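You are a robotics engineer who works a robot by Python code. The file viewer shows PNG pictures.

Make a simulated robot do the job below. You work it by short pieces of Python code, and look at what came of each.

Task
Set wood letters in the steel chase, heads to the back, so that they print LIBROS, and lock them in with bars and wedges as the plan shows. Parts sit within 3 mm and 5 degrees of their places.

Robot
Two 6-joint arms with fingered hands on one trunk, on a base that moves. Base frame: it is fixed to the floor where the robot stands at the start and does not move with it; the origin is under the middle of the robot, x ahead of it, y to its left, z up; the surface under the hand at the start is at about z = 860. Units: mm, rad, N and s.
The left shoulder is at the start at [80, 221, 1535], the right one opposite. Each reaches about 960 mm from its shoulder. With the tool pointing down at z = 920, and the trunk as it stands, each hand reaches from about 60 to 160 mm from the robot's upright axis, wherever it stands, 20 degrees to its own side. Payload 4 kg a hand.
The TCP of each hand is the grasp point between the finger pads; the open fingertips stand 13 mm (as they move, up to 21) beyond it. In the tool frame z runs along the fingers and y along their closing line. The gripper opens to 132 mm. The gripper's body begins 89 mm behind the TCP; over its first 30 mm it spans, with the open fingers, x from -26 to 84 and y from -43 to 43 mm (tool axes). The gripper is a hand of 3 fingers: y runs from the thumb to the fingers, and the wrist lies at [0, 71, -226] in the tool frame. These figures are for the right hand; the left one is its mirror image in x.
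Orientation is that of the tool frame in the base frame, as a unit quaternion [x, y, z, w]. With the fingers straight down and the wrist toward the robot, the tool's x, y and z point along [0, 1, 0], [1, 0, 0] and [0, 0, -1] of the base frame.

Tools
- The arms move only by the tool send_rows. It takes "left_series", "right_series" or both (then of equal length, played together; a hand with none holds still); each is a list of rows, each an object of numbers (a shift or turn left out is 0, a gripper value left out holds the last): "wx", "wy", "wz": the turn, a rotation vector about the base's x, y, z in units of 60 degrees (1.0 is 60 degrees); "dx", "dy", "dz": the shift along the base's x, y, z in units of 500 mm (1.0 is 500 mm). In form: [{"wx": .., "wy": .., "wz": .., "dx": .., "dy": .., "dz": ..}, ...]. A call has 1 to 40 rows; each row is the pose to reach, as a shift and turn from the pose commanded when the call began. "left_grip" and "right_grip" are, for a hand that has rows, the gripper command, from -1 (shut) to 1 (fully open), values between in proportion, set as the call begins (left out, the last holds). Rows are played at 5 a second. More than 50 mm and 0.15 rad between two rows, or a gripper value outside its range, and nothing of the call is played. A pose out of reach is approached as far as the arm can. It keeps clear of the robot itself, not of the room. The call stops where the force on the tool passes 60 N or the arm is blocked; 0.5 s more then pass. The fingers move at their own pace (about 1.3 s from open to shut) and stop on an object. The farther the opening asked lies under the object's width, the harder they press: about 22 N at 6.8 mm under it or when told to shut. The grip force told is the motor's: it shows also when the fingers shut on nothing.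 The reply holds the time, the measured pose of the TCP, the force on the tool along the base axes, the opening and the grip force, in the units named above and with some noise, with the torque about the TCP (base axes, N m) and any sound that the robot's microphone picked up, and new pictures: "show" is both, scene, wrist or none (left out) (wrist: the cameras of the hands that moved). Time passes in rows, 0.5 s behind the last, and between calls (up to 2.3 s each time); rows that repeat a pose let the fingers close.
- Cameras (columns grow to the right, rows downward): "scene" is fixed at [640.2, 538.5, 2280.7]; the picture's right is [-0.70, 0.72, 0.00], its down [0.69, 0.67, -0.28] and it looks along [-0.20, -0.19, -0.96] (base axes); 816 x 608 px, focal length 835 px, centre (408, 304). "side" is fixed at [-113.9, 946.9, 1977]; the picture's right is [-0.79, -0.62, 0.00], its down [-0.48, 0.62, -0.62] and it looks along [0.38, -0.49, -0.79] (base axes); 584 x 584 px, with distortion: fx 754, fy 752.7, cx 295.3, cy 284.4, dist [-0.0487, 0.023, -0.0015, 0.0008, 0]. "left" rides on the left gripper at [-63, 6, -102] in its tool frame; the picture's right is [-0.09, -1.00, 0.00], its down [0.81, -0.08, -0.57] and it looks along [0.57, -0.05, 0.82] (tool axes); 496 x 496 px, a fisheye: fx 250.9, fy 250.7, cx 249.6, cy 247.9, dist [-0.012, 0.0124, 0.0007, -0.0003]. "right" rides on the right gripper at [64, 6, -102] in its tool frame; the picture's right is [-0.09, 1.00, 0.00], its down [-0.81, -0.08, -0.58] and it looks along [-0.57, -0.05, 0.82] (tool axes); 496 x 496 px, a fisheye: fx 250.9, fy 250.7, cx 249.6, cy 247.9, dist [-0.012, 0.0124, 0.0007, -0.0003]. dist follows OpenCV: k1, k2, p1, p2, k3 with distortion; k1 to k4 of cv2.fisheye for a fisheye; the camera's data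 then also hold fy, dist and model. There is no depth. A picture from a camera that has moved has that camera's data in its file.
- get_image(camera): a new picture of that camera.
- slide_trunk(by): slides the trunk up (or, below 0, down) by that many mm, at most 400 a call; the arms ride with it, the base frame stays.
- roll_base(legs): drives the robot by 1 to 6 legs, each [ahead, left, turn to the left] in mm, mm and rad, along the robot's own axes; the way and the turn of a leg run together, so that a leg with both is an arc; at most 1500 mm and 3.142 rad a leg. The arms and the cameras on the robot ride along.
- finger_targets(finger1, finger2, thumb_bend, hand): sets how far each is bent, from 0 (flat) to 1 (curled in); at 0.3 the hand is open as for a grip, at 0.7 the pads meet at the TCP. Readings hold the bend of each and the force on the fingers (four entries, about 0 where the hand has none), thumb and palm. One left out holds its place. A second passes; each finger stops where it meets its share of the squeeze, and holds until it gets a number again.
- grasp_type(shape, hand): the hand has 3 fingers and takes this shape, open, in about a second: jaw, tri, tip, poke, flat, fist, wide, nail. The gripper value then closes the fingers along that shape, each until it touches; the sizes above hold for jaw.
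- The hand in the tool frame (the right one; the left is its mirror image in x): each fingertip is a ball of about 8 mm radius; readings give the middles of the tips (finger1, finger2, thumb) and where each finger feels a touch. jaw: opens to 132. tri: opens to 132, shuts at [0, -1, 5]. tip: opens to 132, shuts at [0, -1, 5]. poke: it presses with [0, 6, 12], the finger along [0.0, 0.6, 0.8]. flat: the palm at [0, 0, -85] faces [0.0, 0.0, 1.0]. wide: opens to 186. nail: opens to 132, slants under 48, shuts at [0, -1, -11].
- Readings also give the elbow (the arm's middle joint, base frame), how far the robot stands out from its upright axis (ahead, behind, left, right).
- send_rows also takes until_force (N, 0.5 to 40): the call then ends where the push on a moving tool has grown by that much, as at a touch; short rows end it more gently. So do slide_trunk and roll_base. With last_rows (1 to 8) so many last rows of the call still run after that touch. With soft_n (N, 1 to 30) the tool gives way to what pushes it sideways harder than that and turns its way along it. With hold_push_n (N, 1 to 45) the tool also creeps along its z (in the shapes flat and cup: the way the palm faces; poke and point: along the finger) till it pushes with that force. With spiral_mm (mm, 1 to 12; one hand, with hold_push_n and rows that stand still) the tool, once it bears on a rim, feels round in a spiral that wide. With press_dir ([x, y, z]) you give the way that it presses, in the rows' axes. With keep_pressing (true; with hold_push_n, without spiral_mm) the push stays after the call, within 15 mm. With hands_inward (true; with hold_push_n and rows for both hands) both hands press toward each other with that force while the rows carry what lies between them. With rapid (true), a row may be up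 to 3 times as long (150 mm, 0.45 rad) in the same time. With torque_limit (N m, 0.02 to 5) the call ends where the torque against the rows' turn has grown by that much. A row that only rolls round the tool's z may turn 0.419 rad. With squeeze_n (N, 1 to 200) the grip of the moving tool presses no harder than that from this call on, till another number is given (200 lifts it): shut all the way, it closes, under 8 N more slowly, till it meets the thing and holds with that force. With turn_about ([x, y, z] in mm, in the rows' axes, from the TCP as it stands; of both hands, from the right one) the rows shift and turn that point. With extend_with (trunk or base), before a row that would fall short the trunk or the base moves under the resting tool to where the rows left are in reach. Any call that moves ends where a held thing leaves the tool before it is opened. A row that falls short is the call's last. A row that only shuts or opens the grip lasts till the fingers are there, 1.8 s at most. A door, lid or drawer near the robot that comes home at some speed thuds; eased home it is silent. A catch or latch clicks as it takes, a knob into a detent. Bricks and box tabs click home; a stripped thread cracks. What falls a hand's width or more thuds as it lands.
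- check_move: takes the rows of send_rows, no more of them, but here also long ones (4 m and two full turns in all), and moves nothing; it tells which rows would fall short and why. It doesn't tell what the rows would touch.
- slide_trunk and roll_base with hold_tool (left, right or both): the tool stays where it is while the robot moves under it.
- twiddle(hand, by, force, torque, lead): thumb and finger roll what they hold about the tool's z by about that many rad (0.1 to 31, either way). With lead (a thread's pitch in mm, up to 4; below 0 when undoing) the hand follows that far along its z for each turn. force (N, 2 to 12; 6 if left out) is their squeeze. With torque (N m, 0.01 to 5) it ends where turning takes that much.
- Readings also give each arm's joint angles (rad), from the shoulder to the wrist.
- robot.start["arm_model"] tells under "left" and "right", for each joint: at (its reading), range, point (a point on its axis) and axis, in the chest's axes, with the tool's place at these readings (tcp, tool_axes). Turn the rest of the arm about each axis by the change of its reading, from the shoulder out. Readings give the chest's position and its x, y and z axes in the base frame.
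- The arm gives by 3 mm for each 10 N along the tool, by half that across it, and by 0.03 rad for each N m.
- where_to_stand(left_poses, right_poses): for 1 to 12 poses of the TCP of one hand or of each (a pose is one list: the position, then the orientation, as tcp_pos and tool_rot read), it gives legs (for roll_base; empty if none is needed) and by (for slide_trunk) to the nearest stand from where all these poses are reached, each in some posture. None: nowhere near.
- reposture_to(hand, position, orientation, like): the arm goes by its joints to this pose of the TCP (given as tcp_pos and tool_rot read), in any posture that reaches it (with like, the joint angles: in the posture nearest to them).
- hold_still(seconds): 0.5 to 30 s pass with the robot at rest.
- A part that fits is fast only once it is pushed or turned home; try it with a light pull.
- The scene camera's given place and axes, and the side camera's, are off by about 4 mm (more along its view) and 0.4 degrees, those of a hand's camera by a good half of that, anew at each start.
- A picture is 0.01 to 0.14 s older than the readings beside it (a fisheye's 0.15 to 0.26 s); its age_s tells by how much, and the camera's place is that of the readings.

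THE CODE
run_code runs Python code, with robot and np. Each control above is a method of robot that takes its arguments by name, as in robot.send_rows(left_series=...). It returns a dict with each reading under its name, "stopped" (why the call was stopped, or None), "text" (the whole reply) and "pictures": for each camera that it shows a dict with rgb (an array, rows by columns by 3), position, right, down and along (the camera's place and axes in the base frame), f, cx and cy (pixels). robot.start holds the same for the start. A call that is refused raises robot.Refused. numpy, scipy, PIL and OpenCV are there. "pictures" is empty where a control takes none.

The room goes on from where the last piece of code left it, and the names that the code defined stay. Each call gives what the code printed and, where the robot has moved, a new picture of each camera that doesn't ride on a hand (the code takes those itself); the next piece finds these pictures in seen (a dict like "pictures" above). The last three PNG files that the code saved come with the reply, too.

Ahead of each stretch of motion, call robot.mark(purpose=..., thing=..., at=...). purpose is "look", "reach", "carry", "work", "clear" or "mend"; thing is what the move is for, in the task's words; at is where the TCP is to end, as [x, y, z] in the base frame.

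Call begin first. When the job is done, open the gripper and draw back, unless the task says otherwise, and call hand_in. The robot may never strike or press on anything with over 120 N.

Request:
begin()

```text
The code runs in /workdir/runs/start0.
time: 0.0
left_tcp_pos: [728.2, 221.6, 1003.6]
left_tool_rot: [0.685, 0.685, 0.175, 0.174]
left_wrist_force: [0.1, -0.4, 0.3]
left_wrist_torque: [-0.02, 0.0, 0.0]
left_gripper_width: 131.9
left_grip_force: 0.0
left_shape: jaw
left_bend: [0.3, 0.3, 0.3]
left_finger forces: [0.0, 0.0, 0.0, 0.1, 0.0, 0.1]
left_fingertips: [[-11.9, 73.9, 5.7], [11.7, 74.3, 4.0], [-0.1, -75.6, 4.3]]
left_joint angles: [0.0, 0.641, 0.0, 0.988, 0.0, -1.824, 0.0]
left_elbow: [332.6, 222.1, 1256.8]
right_tcp_pos: [606.1, 7.1, 985.2]
right_tool_rot: [0.707, 0.707, 0.0, 0.0]
right_wrist_force: [0.4, 0.4, -0.1]
right_wrist_torque: [0.01, 0.01, -0.03]
right_gripper_width: 131.8
right_grip_force: 0.0
right_shape: jaw
right_bend: [0.3, 0.3, 0.3]
right_finger forces: [0.1, 0.1, 0.0, 0.0, 0.0, 0.0]
right_fingertips: [[11.7, 73.6, 5.2], [-11.9, 74.0, 5.0], [0.3, -75.4, 4.1]]
right_joint angles: [-0.368, 0.855, 0.0, 0.52, 0.258, -2.025, 0.403]
right_elbow: [368.5, -112.3, 1319.2]
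trunk travel left (down, up): [-788.0, 52.0]
robot x, y, heading: [1.4, 2.2, -0.0]
stands out: [807.0, 290.0, 294.0, 312.0]
chest position: [6.1, 0.9, 1535.2]
chest axes: [[1.0, 0.0, -0.0037], [0.0, 1.0, -0.0007], [0.0037, 0.0007, 1.0]]
at 0 s; pictures: scene, side
```

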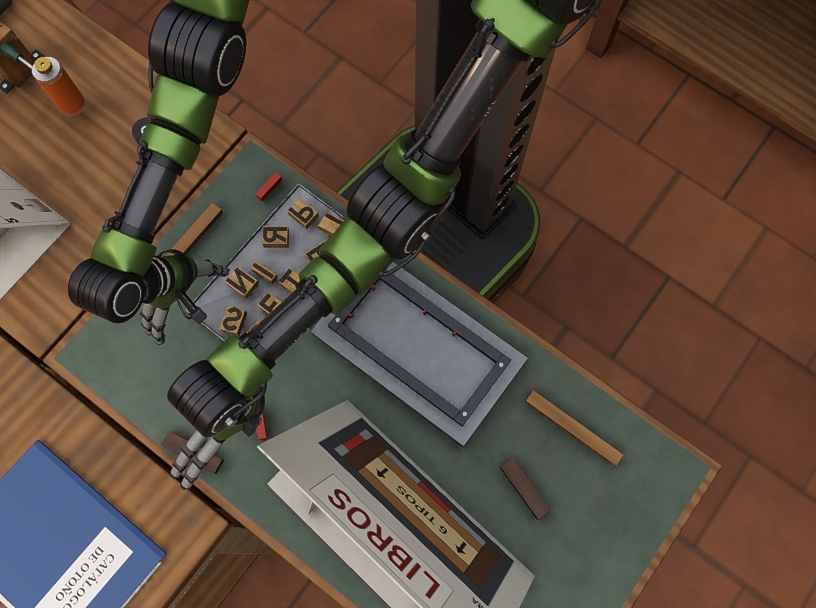

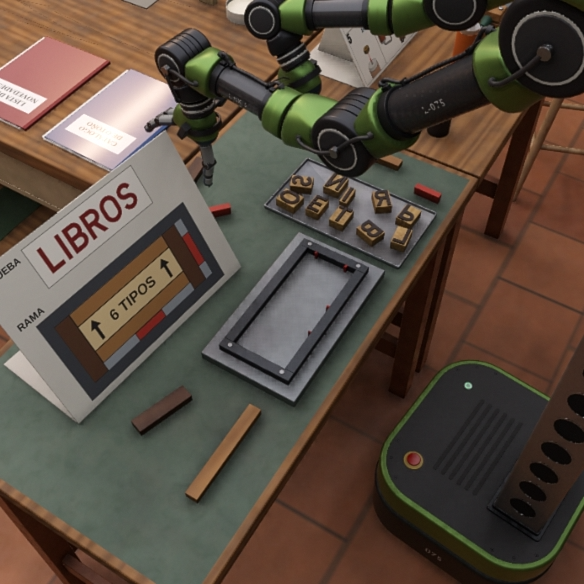

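```python
from PIL import Image
import cv2, json
print(robot.start.keys())
print({k:{kk:(vv if kk!='rgb' else vv.shape) for kk,vv in v.items()} for k,v in robot.start['pictures'].items()})
P={}
for c in ['scene','side','left','right']:
    r=robot.get_image(camera=c)
    print(r.keys() if c=='scene' else '')
    P[c]=r['pictures'][c] if 'pictures' in r else r
    print(c,{kk:(vv if kk!='rgb' else vv.shape) for kk,vv in P[c].items()})
def save(p,name,box=None,s=1):
    im=Image.fromarray(p['rgb'] if isinstance(p,dict) else p)
    if box: im=im.crop(box)
    if s!=1: im=im.resize((int(im.width*s),int(im.height*s)),Image.LANCZOS)
    im.save(name)
save(P['left'],'l.png',s=2);save(P['right'],'r.png',s=2);save(P['side'],'side.png',s=2)
print(robot.start['arm_model'])
```

```text
dict_keys(['stopped', 'text', 'time', 'left_tcp_pos', 'left_tool_rot', 'left_wrist_force', 'left_wrist_torque', 'left_gripper_width', 'left_grip_force', 'left_shape', 'left_bend', 'left_finger forces', 'left_fingertips', 'left_joint angles', 'left_elbow', 'right_tcp_pos', 'right_tool_rot', 'right_wrist_force', 'right_wrist_torque', 'right_gripper_width', 'right_grip_force', 'right_shape', 'right_bend', 'right_finger forces', 'right_fingertips', 'right_joint angles', 'right_elbow', 'trunk travel left (down, up)', 'robot x, y, heading', 'stands out', 'chest position', 'chest axes', 'pictures', 'arm_model'])
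{'scene': {'position': array([ 640.2,  538.5, 2280.7]), 'right': array([-0.6965,  0.7176,  0.    ]), 'down': array([ 0.6893,  0.669 , -0.2782]), 'along': array([-0.1996, -0.1938, -0.9605]), 'f': 835.2, 'cx': 408.0, 'cy': 304.0, 'age_s': 0.109, 'rgb': (608, 816, 3)}, 'right': {'position': array([ 613.3,   72.7, 1089.3]), 'right': array([ 0.9958, -0.0909, -0.0015]), 'down': array([-0.0735, -0.8153,  0.5744]), 'along': array([-0.0535, -0.5718, -0.8186]), 'f': 250.9, 'cx': 249.6, 'cy': 247.9, 'fy': 250.7, 'dist': array([-0.012 ,  0.0124,  0.0007, -0.0003]), 'model': 'fisheye', 'age_s': 0.217, 'rgb': (496, 496, 3)}, 'left': {'position': array([ 685.5,  158.5, 1096.6]), 'right': array([-0.8745, -0.0937, -0.4759]), 'down': array([-0.3421,  0.8146,  0.4683]), 'along': array([ 0.3438,  0.5724, -0.7445]), 'f': 250.9, 'cx': 249.6, 'cy': 247.9, 'fy': 250.7, 'dist': array([-0.012 ,  0.0124,  0.0007, -0.0003]), 'model': 'fisheye', 'age_s': 0.187, 'rgb': (496, 496, 3)}, 'side': {'position': array([-113.9,  946.9, 1977. ]), 'right': array([-0.7883, -0.6153,  0.    ]), 'down': array([-0.4833,  0.6192, -0.6189]), 'along': array([ 0.3808, -0.4879, -0.7855]), 'f': 754.0, 'cx': 295.3, 'cy': 284.4, 'fy': 752.7, 'dist': array([-0.0487,  0.023 , -0.0015,  0.0008,  0.    ]), 'model': 'radial', 'age_s': 0.103, 'rgb': (584, 584, 3)}}
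dict_keys(['stopped', 'text', 'taken', 'pictures'])
scene {'position': array([ 640.2,  538.5, 2280.7]), 'right': array([-0.6965,  0.7176,  0.    ]), 'down': array([ 0.6893,  0.669 , -0.2782]), 'along': array([-0.1996, -0.1938, -0.9605]), 'f': 835.2, 'cx': 408.0, 'cy': 304.0, 'age_s': 0.109, 'rgb': (608, 816, 3)}

side {'position': array([-113.9,  946.9, 1977. ]), 'right': array([-0.7883, -0.6153,  0.    ]), 'down': array([-0.4833,  0.6192, -0.6189]), 'along': array([ 0.3808, -0.4879, -0.7855]), 'f': 754.0, 'cx': 295.3, 'cy': 284.4, 'fy': 752.7, 'dist': array([-0.0487,  0.023 , -0.0015,  0.0008,  0.    ]), 'model': 'radial', 'age_s': 0.103, 'rgb': (584, 584, 3)}

left {'position': array([ 685.5,  158.5, 1096.6]), 'right': array([-0.8745, -0.0937, -0.4759]), 'down': array([-0.3421,  0.8146,  0.4683]), 'along': array([ 0.3438,  0.5724, -0.7445]), 'f': 250.9, 'cx': 249.6, 'cy': 247.9, 'fy': 250.7, 'dist': array([-0.012 ,  0.0124,  0.0007, -0.0003]), 'model': 'fisheye', 'age_s': 0.187, 'rgb': (496, 496, 3)}

right {'position': array([ 613.3,   72.7, 1089.3]), 'right': array([ 0.9958, -0.0909, -0.0015]), 'down': array([-0.0735, -0.8153,  0.5744]), 'along': array([-0.0535, -0.5718, -0.8186]), 'f': 250.9, 'cx': 249.6, 'cy': 247.9, 'fy': 250.7, 'dist': array([-0.012 ,  0.0124,  0.0007, -0.0003]), 'model': 'fisheye', 'age_s': 0.217, 'rgb': (496, 496, 3)}
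{'left': {'at': [0.0, 0.64001, 0.0, 0.98873, 0.0, -1.82422, -0.00035], 'range': [[-1.8675, 1.8675], [-1.15192, 2.16421], [0.0, 0.0], [0.03491, 2.56563], [-2.86234, 2.86234], [-2.00713, 2.00713], [-3.00197, 3.00197]], 'point': [[74.0, 219.7, 104.2], [74.3, 219.8, 0.6], [141.9, 219.9, -89.4], [329.7, 220.0, -276.6], [441.3, 220.0, -307.8], [673.4, 220.0, -293.5], [660.1, 220.1, -362.2]], 'axis': [[-0.0037, -0.0007, 1.0], [0.0001, -1.0, -0.0007], [0.0, 0.0, 0.0], [0.0001, -1.0, -0.0007], [-0.9981, 0.0, -0.0614], [0.0001, -1.0, -0.0007], [0.1908, -0.0007, 0.9816]], 'slides': [False, False, False, False, False, False, False], 'tcp': [721.0, 220.2, -525.1], 'tool_axes': [[0.0002, 1.0, 0.0007], [0.8746, -0.0005, 0.4848], [0.4848, 0.0005, -0.8746]]}, 'right': {'at': [-0.36739, 0.85451, 0.0, 0.52063, 0.25866, -2.02371, 0.40247], 'range': [[-1.8675, 1.8675], [-1.15192, 2.16421], [0.0, 0.0], [0.03491, 2.56563], [-2.86234, 2.86234], [-2.00713, 2.00713], [-3.00197, 3.00197]], 'point': [[74.0, -221.9, 103.9], [74.3, -221.9, 0.3], [153.8, -191.3, -73.3], [362.4, -111.2, -216.2], [455.9, -75.2, -274.3], [668.9, 6.8, -318.7], [624.3, 6.8, -372.6]], 'axis': [[0.0037, 0.0007, -1.0], [0.3592, -0.9333, 0.0007], [0.0, 0.0, 0.0], [0.3592, -0.9333, 0.0007], [0.9162, 0.3525, -0.1908], [0.3018, -0.9199, -0.2505], [-0.6381, 0.0003, -0.7699]], 'slides': [False, False, False, False, False, False, False], 'tcp': [599.6, 6.9, -544.7], 'tool_axes': [[-0.0002, 1.0, 0.0005], [1.0, 0.0002, 0.0061], [0.0061, 0.0005, -1.0]]}}
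at 0 s; pictures: l.png, r.png, side.png
```

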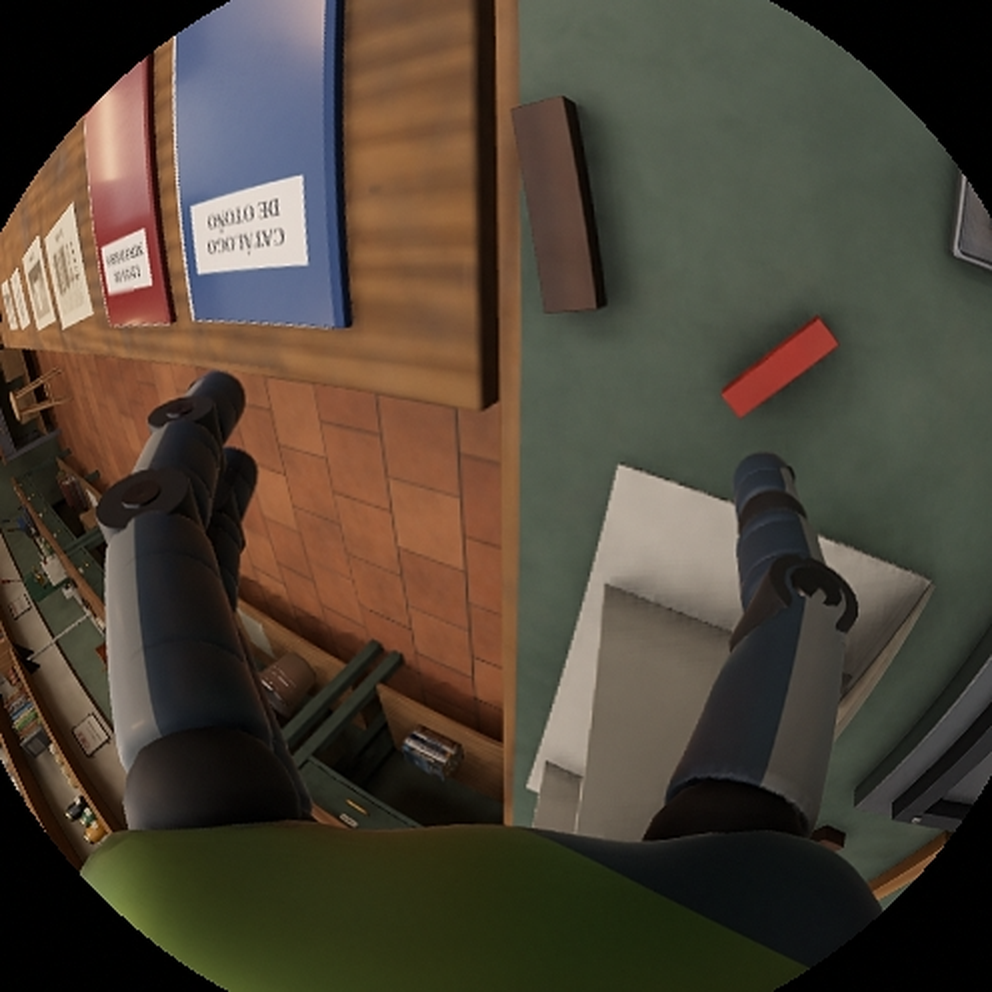

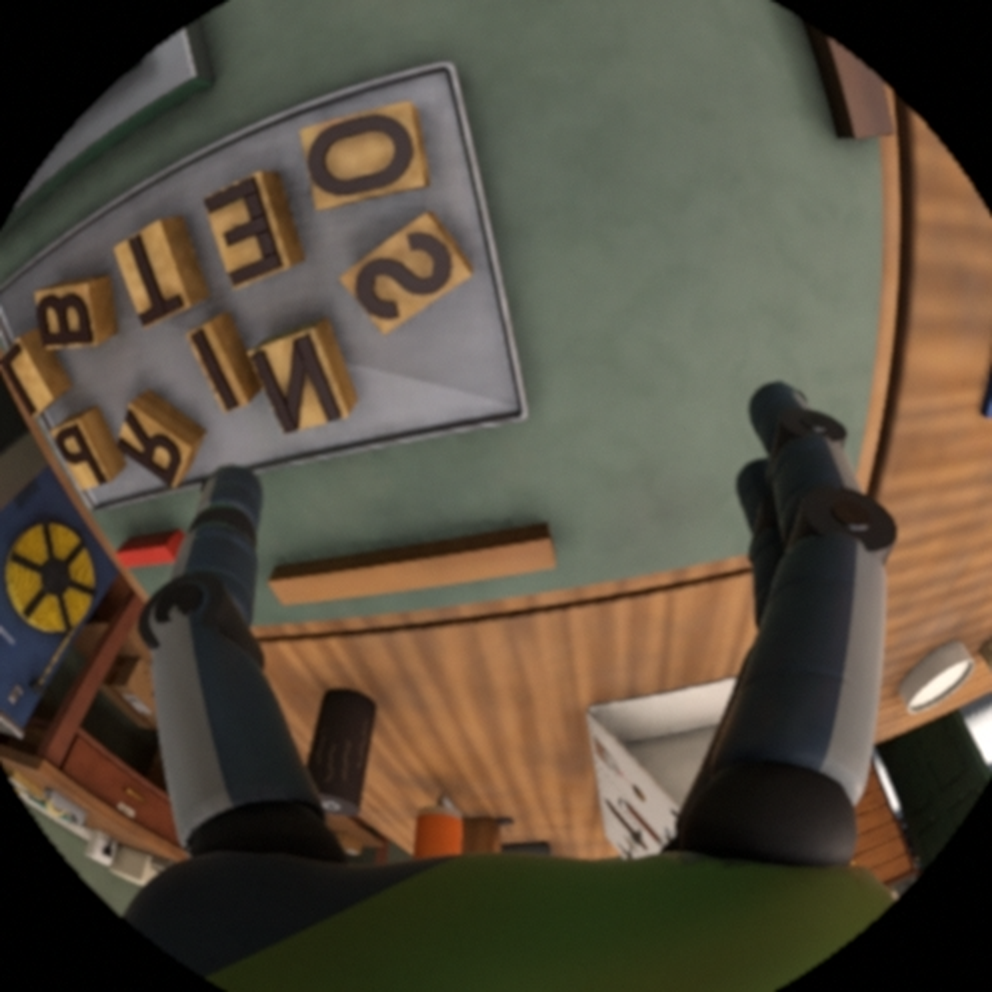

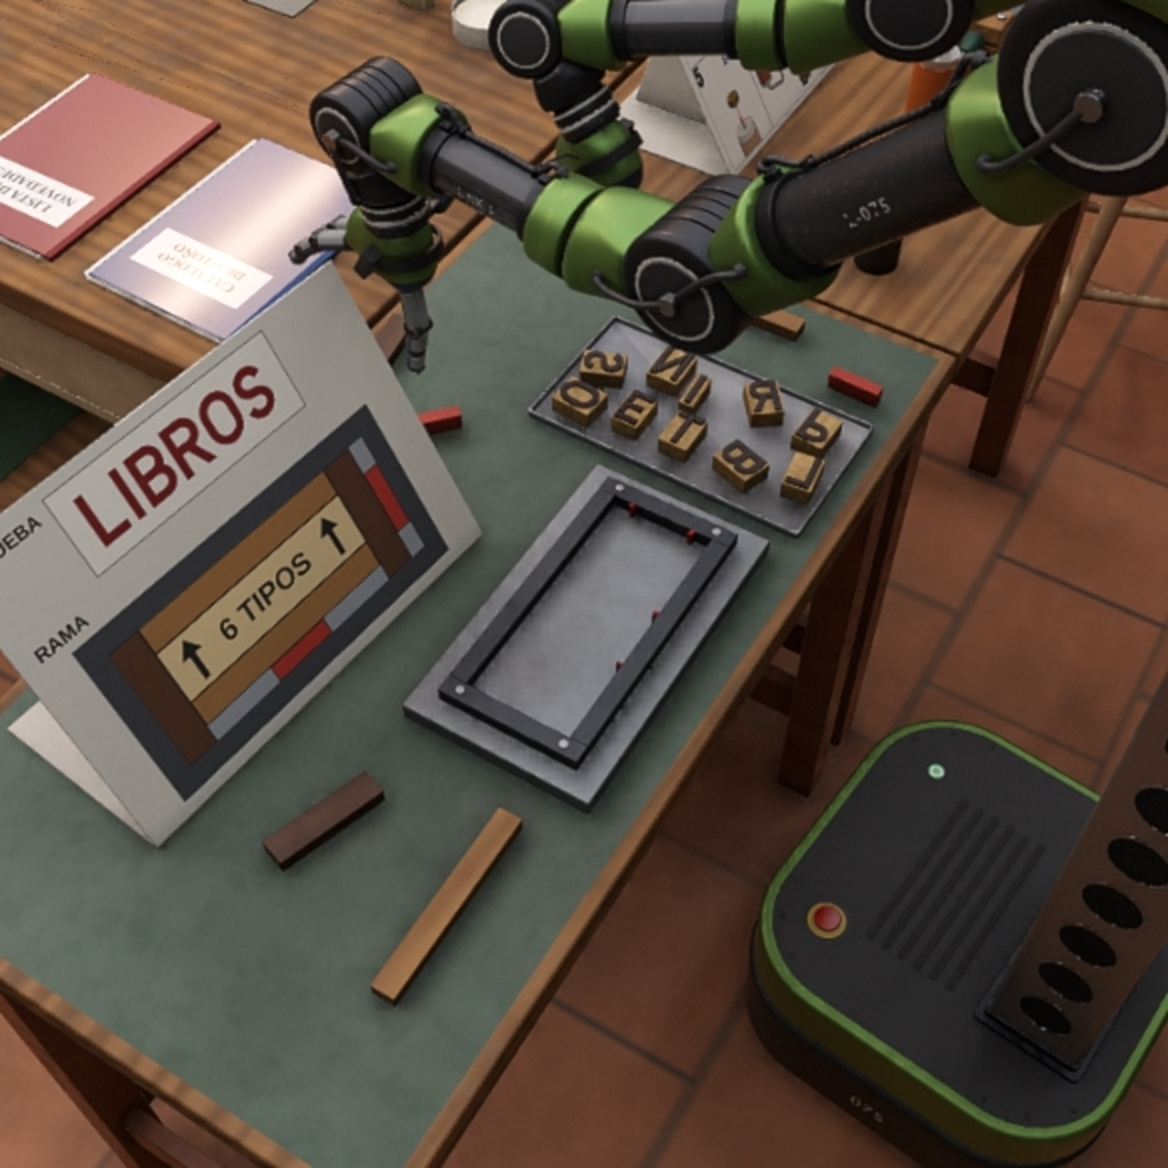

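```python
from scipy.spatial.transform import Rotation as Rot
def grab(c,n=1):
    ps=[robot.get_image(camera=c)['pictures'][c] for _ in range(n)]
    p=dict(ps[-1]); p['rgb']=np.mean([q['rgb'].astype(float) for q in ps],0).round().astype(np.uint8)
    for k in ['position','right','down','along']:
        p[k]=np.mean([q[k] for q in ps],0)
    return p
def proj(p,X):
    X=np.asarray(X,float); d=X-p['position']
    x=d@p['right'];y=d@p['down'];z=d@p['along']
    m=p.get('model'); fy=p.get('fy',p['f'])
    if m=='fisheye':
        r=np.hypot(x,y)+1e-12; th=np.arctan2(r,z); k=p['dist']
        td=th*(1+k[0]*th**2+k[1]*th**4+k[2]*th**6+k[3]*th**8)
        a=td*x/r;b=td*y/r
    else:
        a=x/z;b=y/z
        if m=='radial':
            k1,k2,p1,p2,k3=p['dist'];r2=a*a+b*b;g=1+k1*r2+k2*r2**2+k3*r2**3
            a,b=a*g+2*p1*a*b+p2*(r2+2*a*a), b*g+p1*(r2+2*b*b)+2*p2*a*b
    return np.stack([p['f']*a+p['cx'],fy*b+p['cy']],-1)
def ray(p,uv):
    u,v=uv; m=p.get('model'); fy=p.get('fy',p['f'])
    a=(u-p['cx'])/p['f'];b=(v-p['cy'])/fy
    if m=='fisheye':
        td=np.hypot(a,b)+1e-12;th=td;k=p['dist']
        for _ in range(20): th=td/(1+k[0]*th**2+k[1]*th**4+k[2]*th**6+k[3]*th**8)
        d=np.array([np.sin(th)*a/td,np.sin(th)*b/td,np.cos(th)])
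    else:
        if m=='radial':
            k1,k2,p1,p2,k3=p['dist'];a0,b0=a,b
            for _ in range(20):
                r2=a*a+b*b;g=1+k1*r2+k2*r2**2+k3*r2**3
                a,b=(a0-2*p1*a*b-p2*(r2+2*a*a))/g,(b0-p1*(r2+2*b*b)-2*p2*a*b)/g
        d=np.array([a,b,1.])
    D=d[0]*p['right']+d[1]*p['down']+d[2]*p['along']
    return D/np.linalg.norm(D)
def hit(p,uv,z):
    d=ray(p,uv);return p['position']+d*(z-p['position'][2])/d[2]
def tri(obs):
    A=np.zeros((3,3));b=np.zeros(3)
    for p,uv in obs:
        d=ray(p,uv);M=np.eye(3)-np.outer(d,d);A+=M;b+=M@p['position']
    X=np.linalg.solve(A,b)
    return X,[np.round(proj(p,X)-np.array(uv),1) for p,uv in obs]
def ortho(p,x0,x1,y0,y1,z,s=3,grid=20,name=None,gain=1.0):
    # up = +x, left = +y
    xs=x1-(np.arange(int((x1-x0)*s))+.5)/s; ys=y1-(np.arange(int((y1-y0)*s))+.5)/s
    Y,X=np.meshgrid(ys,xs); uv=proj(p,np.stack([X,Y,np.full_like(X,z)],-1)).astype(np.float32)
    im=cv2.remap(p['rgb'],uv[...,0],uv[...,1],cv2.INTER_CUBIC)
    if gain!=1: im=(255*(im/255.)**(1/gain)).astype(np.uint8)
    im=np.ascontiguousarray(im)
    if grid:
        for x in np.arange(np.ceil(x0/grid)*grid,x1,grid):
            r=int(round((x1-x)*s)); cv2.line(im,(0,r),(8,r),(0,255,255),1); cv2.putText(im,str(int(x)),(10,r+4),0,0.4,(0,255,255),1)
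            for y in np.arange(np.ceil(y0/grid)*grid,y1,grid):
                c=int(round((y1-y)*s)); cv2.circle(im,(c,r),1,(0,255,255),-1)
        for y in np.arange(np.ceil(y0/grid)*grid,y1,grid):
            c=int(round((y1-y)*s)); cv2.line(im,(c,0),(c,8),(0,255,255),1); cv2.putText(im,str(int(y)),(c-12,20),0,0.4,(0,255,255),1)
    if name: Image.fromarray(im).save(name)
    return im
P0={c:grab(c,8) for c in ['scene','side','left','right']}
ortho(P0['scene'],220,820,-220,820,860,s=1.4,grid=50,name='a.png')
ortho(P0['side'],220,820,-220,820,860,s=1.4,grid=50,name='b.png')
save(P0['scene'],'c.png',(250,250,580,608),3.5)
```

```text
at 0 s; pictures: a.png, b.png, c.png
```

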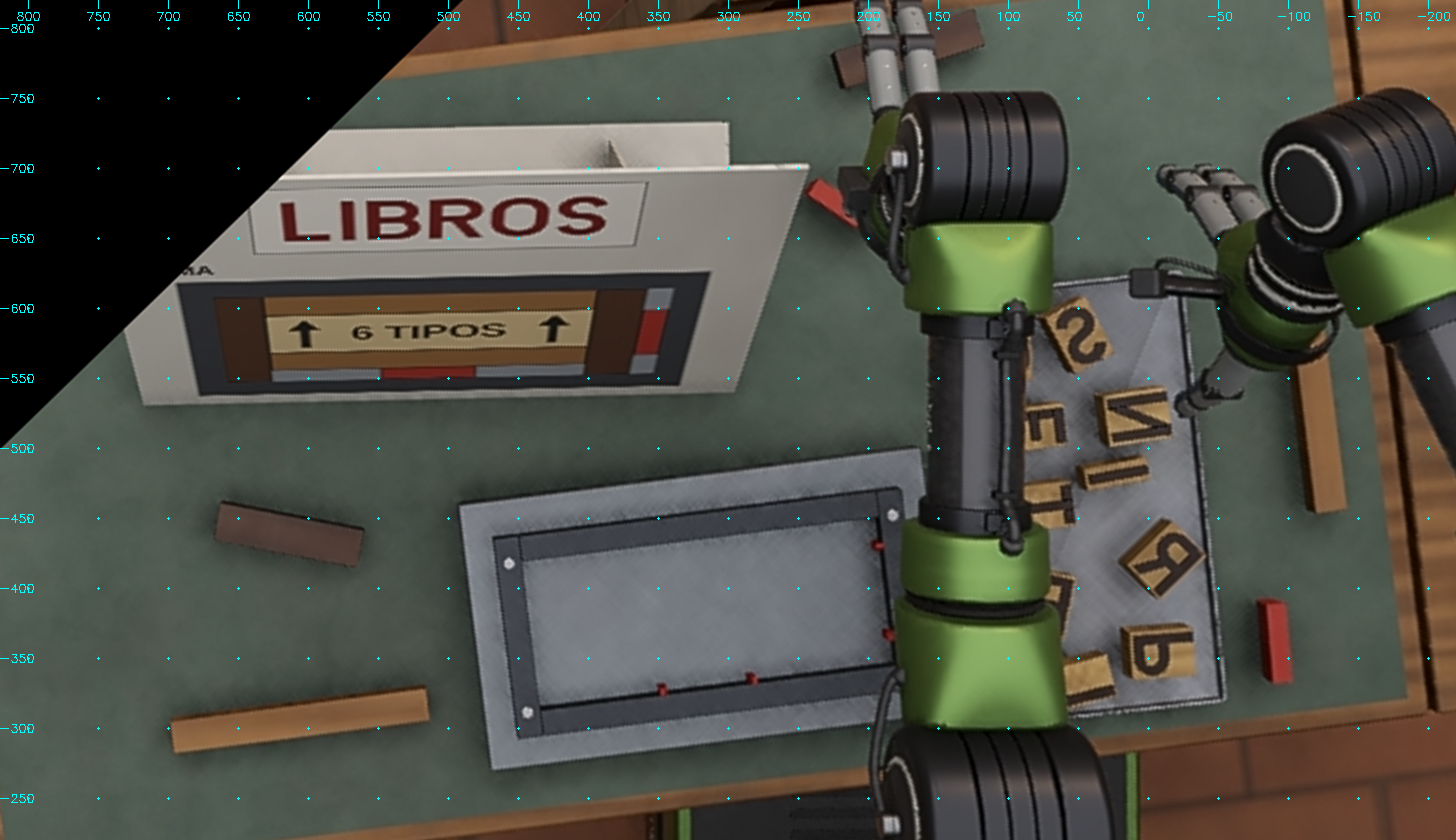

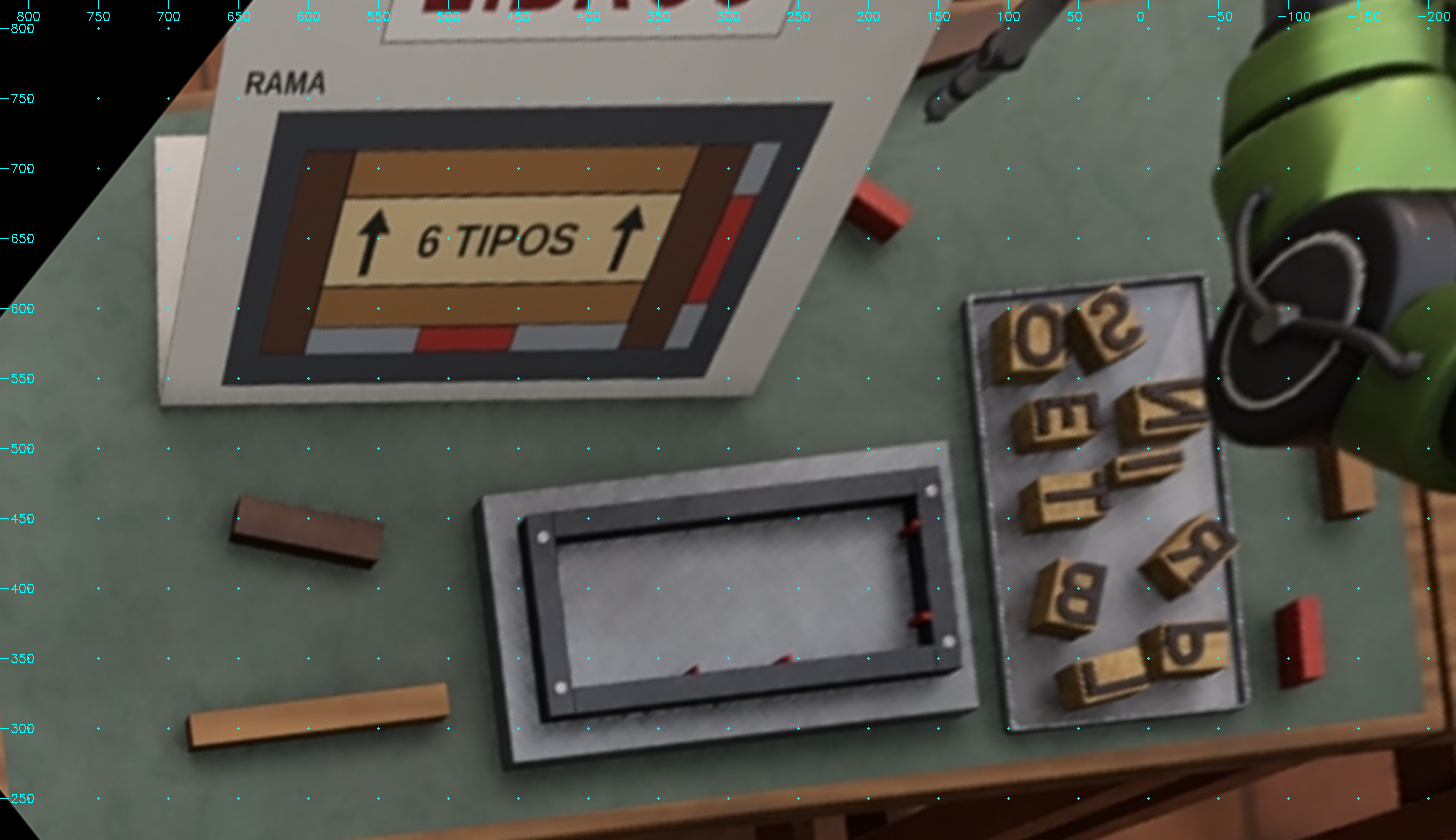

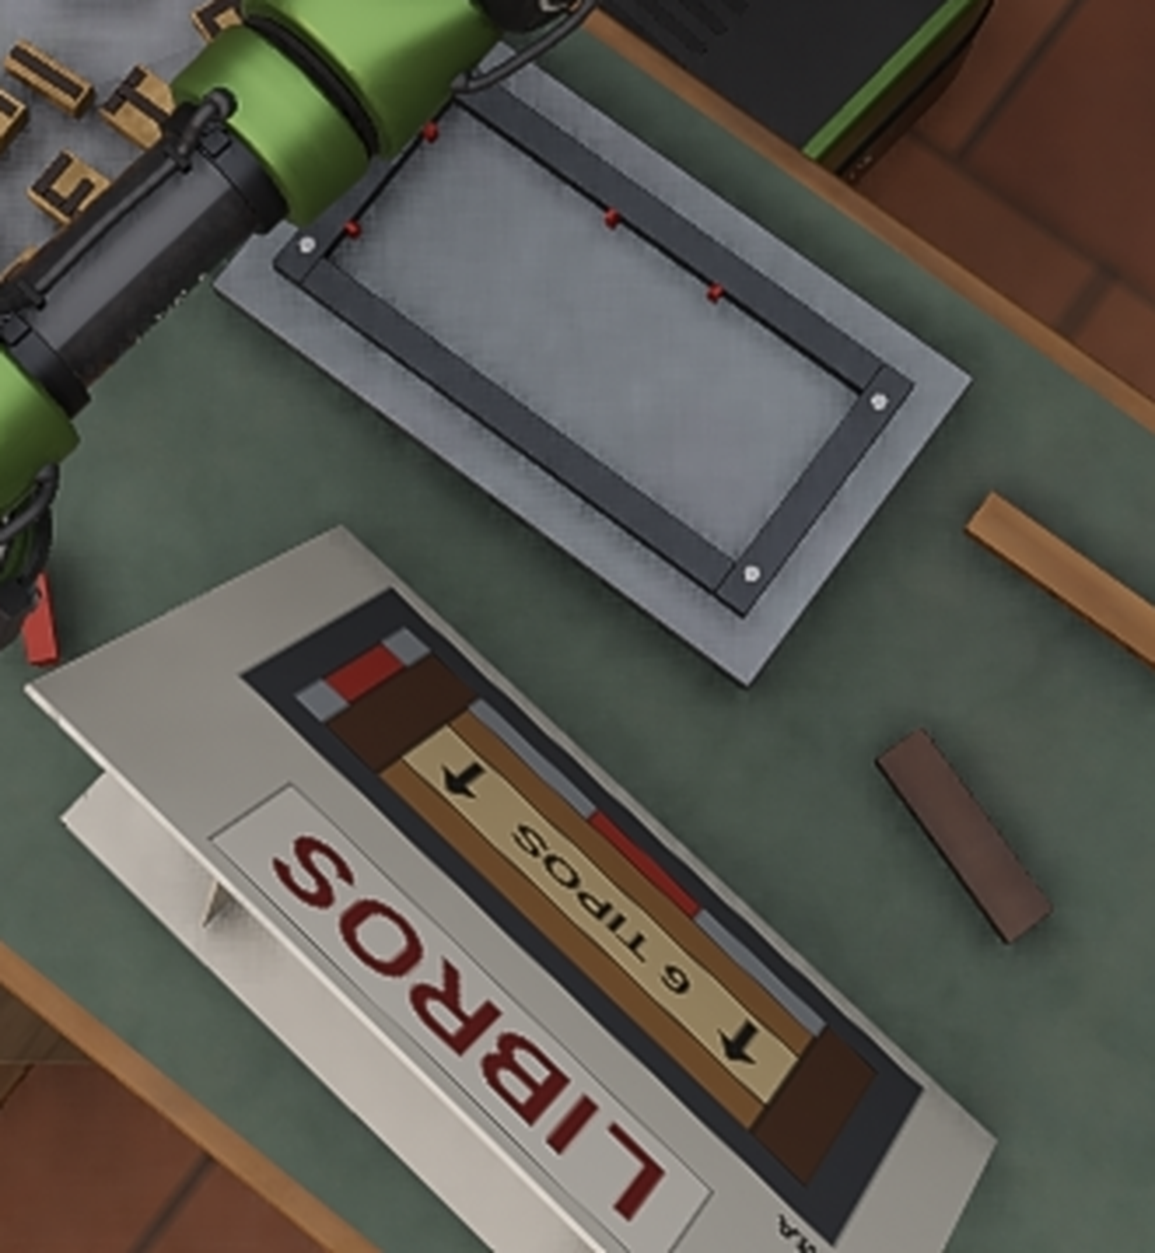

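```python
save(P0['side'],'a.png',(190,140,450,410),5)
save(P0['scene'],'b.png',(150,160,410,370),5)
ortho(P0['right'],290,640,-170,150,885,s=3.5,grid=20,name='c.png')
```

```text
at 0 s; pictures: a.png, b.png, c.png
```

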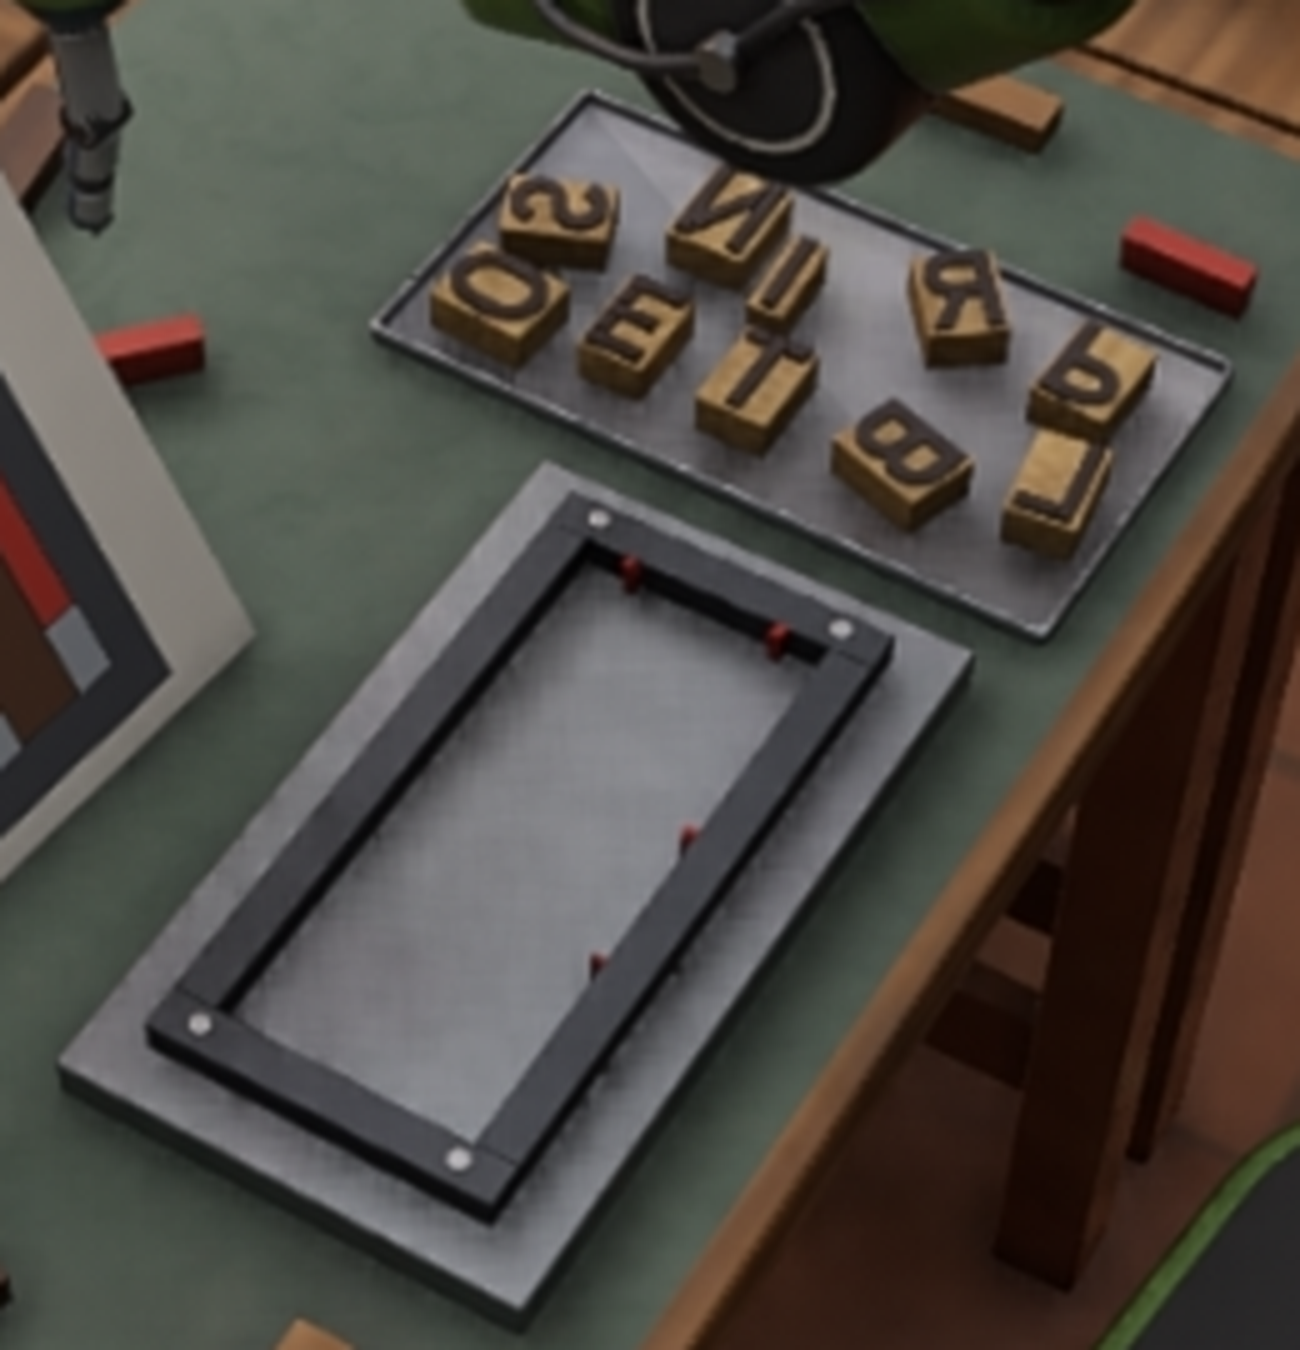

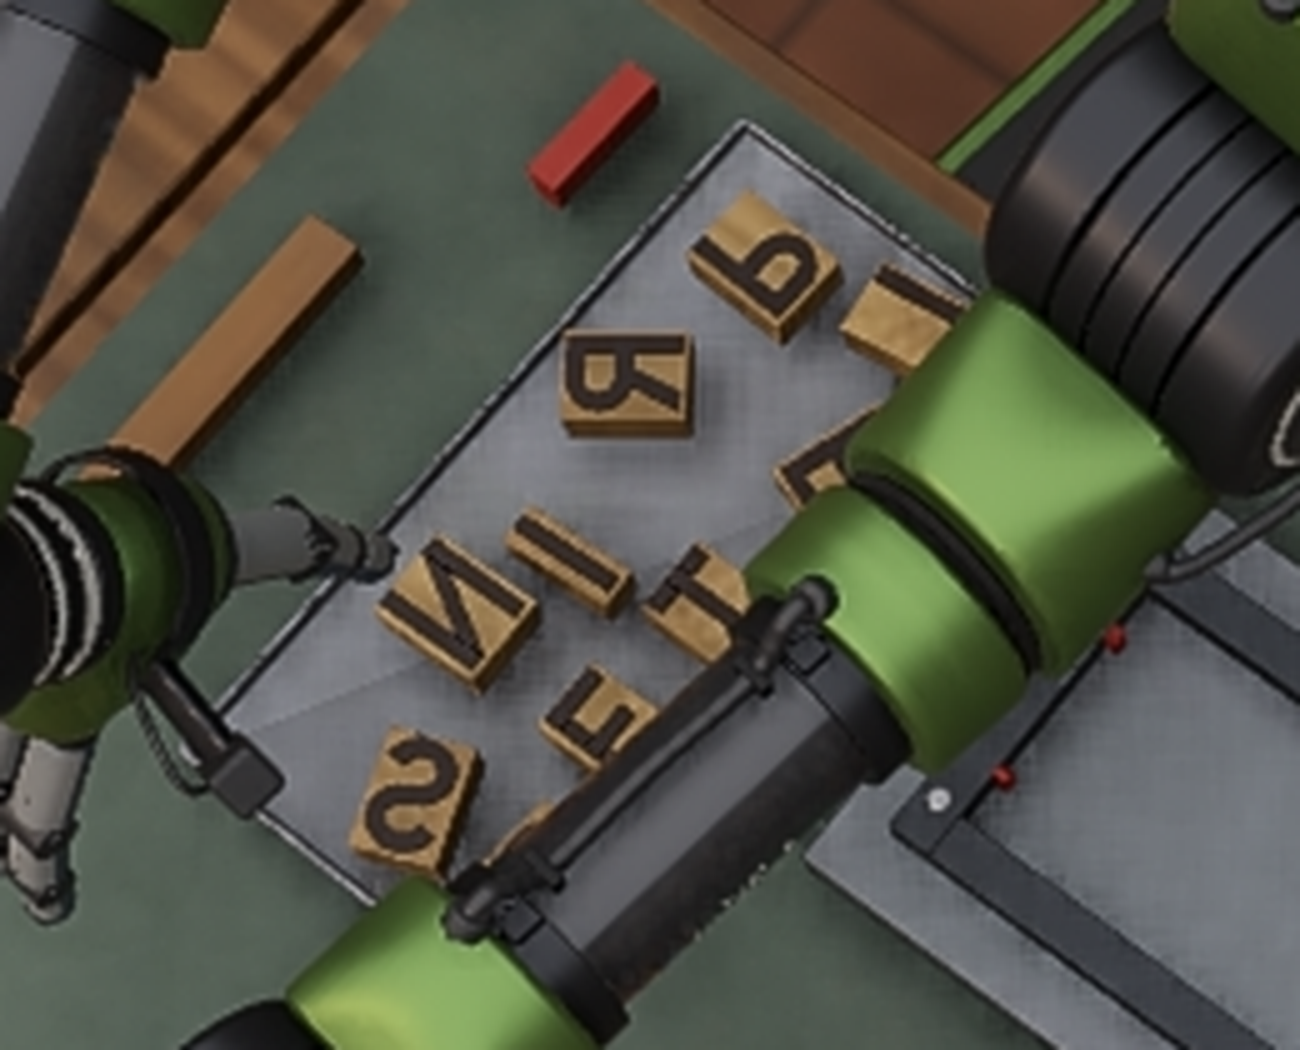

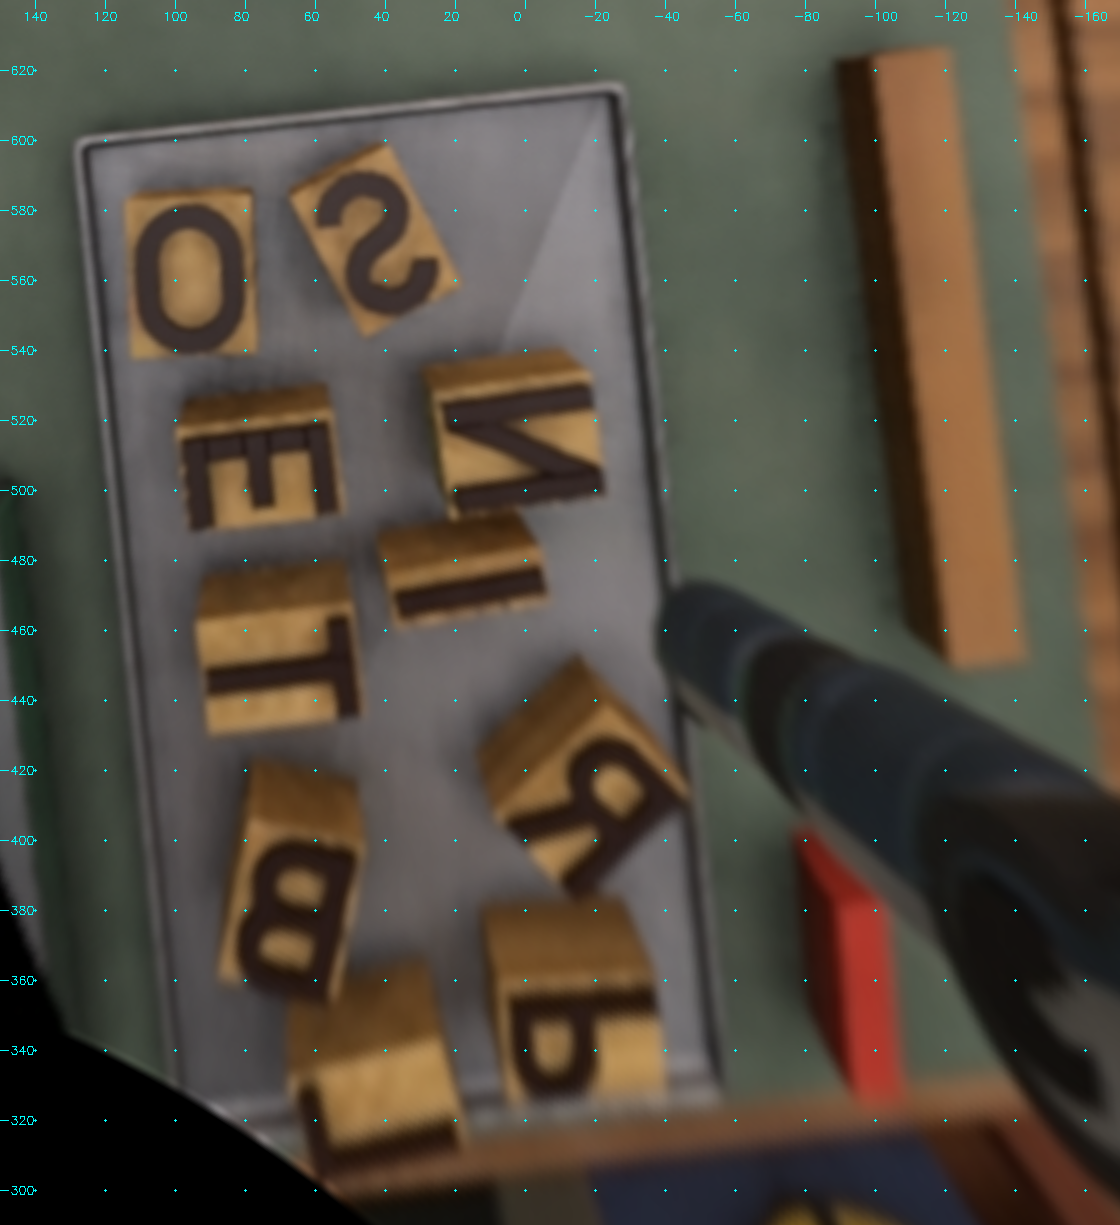

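```python
save(P0['left'],'a.png',(240,30,440,230),6)
# rectified plan
pl=P0['side']
src=np.float32([[36.5,327],[184,202],[224,273],[93,400]])
dst=np.float32([[100,100],[1260,100],[1260,680],[100,680]])
H=cv2.getPerspectiveTransform(src,dst)
Image.fromarray(cv2.warpPerspective(pl['rgb'],H,(1360,780),flags=cv2.INTER_CUBIC)).save('b.png')
ortho(P0['right'],525,615,0,130,886,s=10,grid=10,name='c.png',gain=1.2)
```

```text
at 0 s; pictures: a.png, b.png, c.png
```

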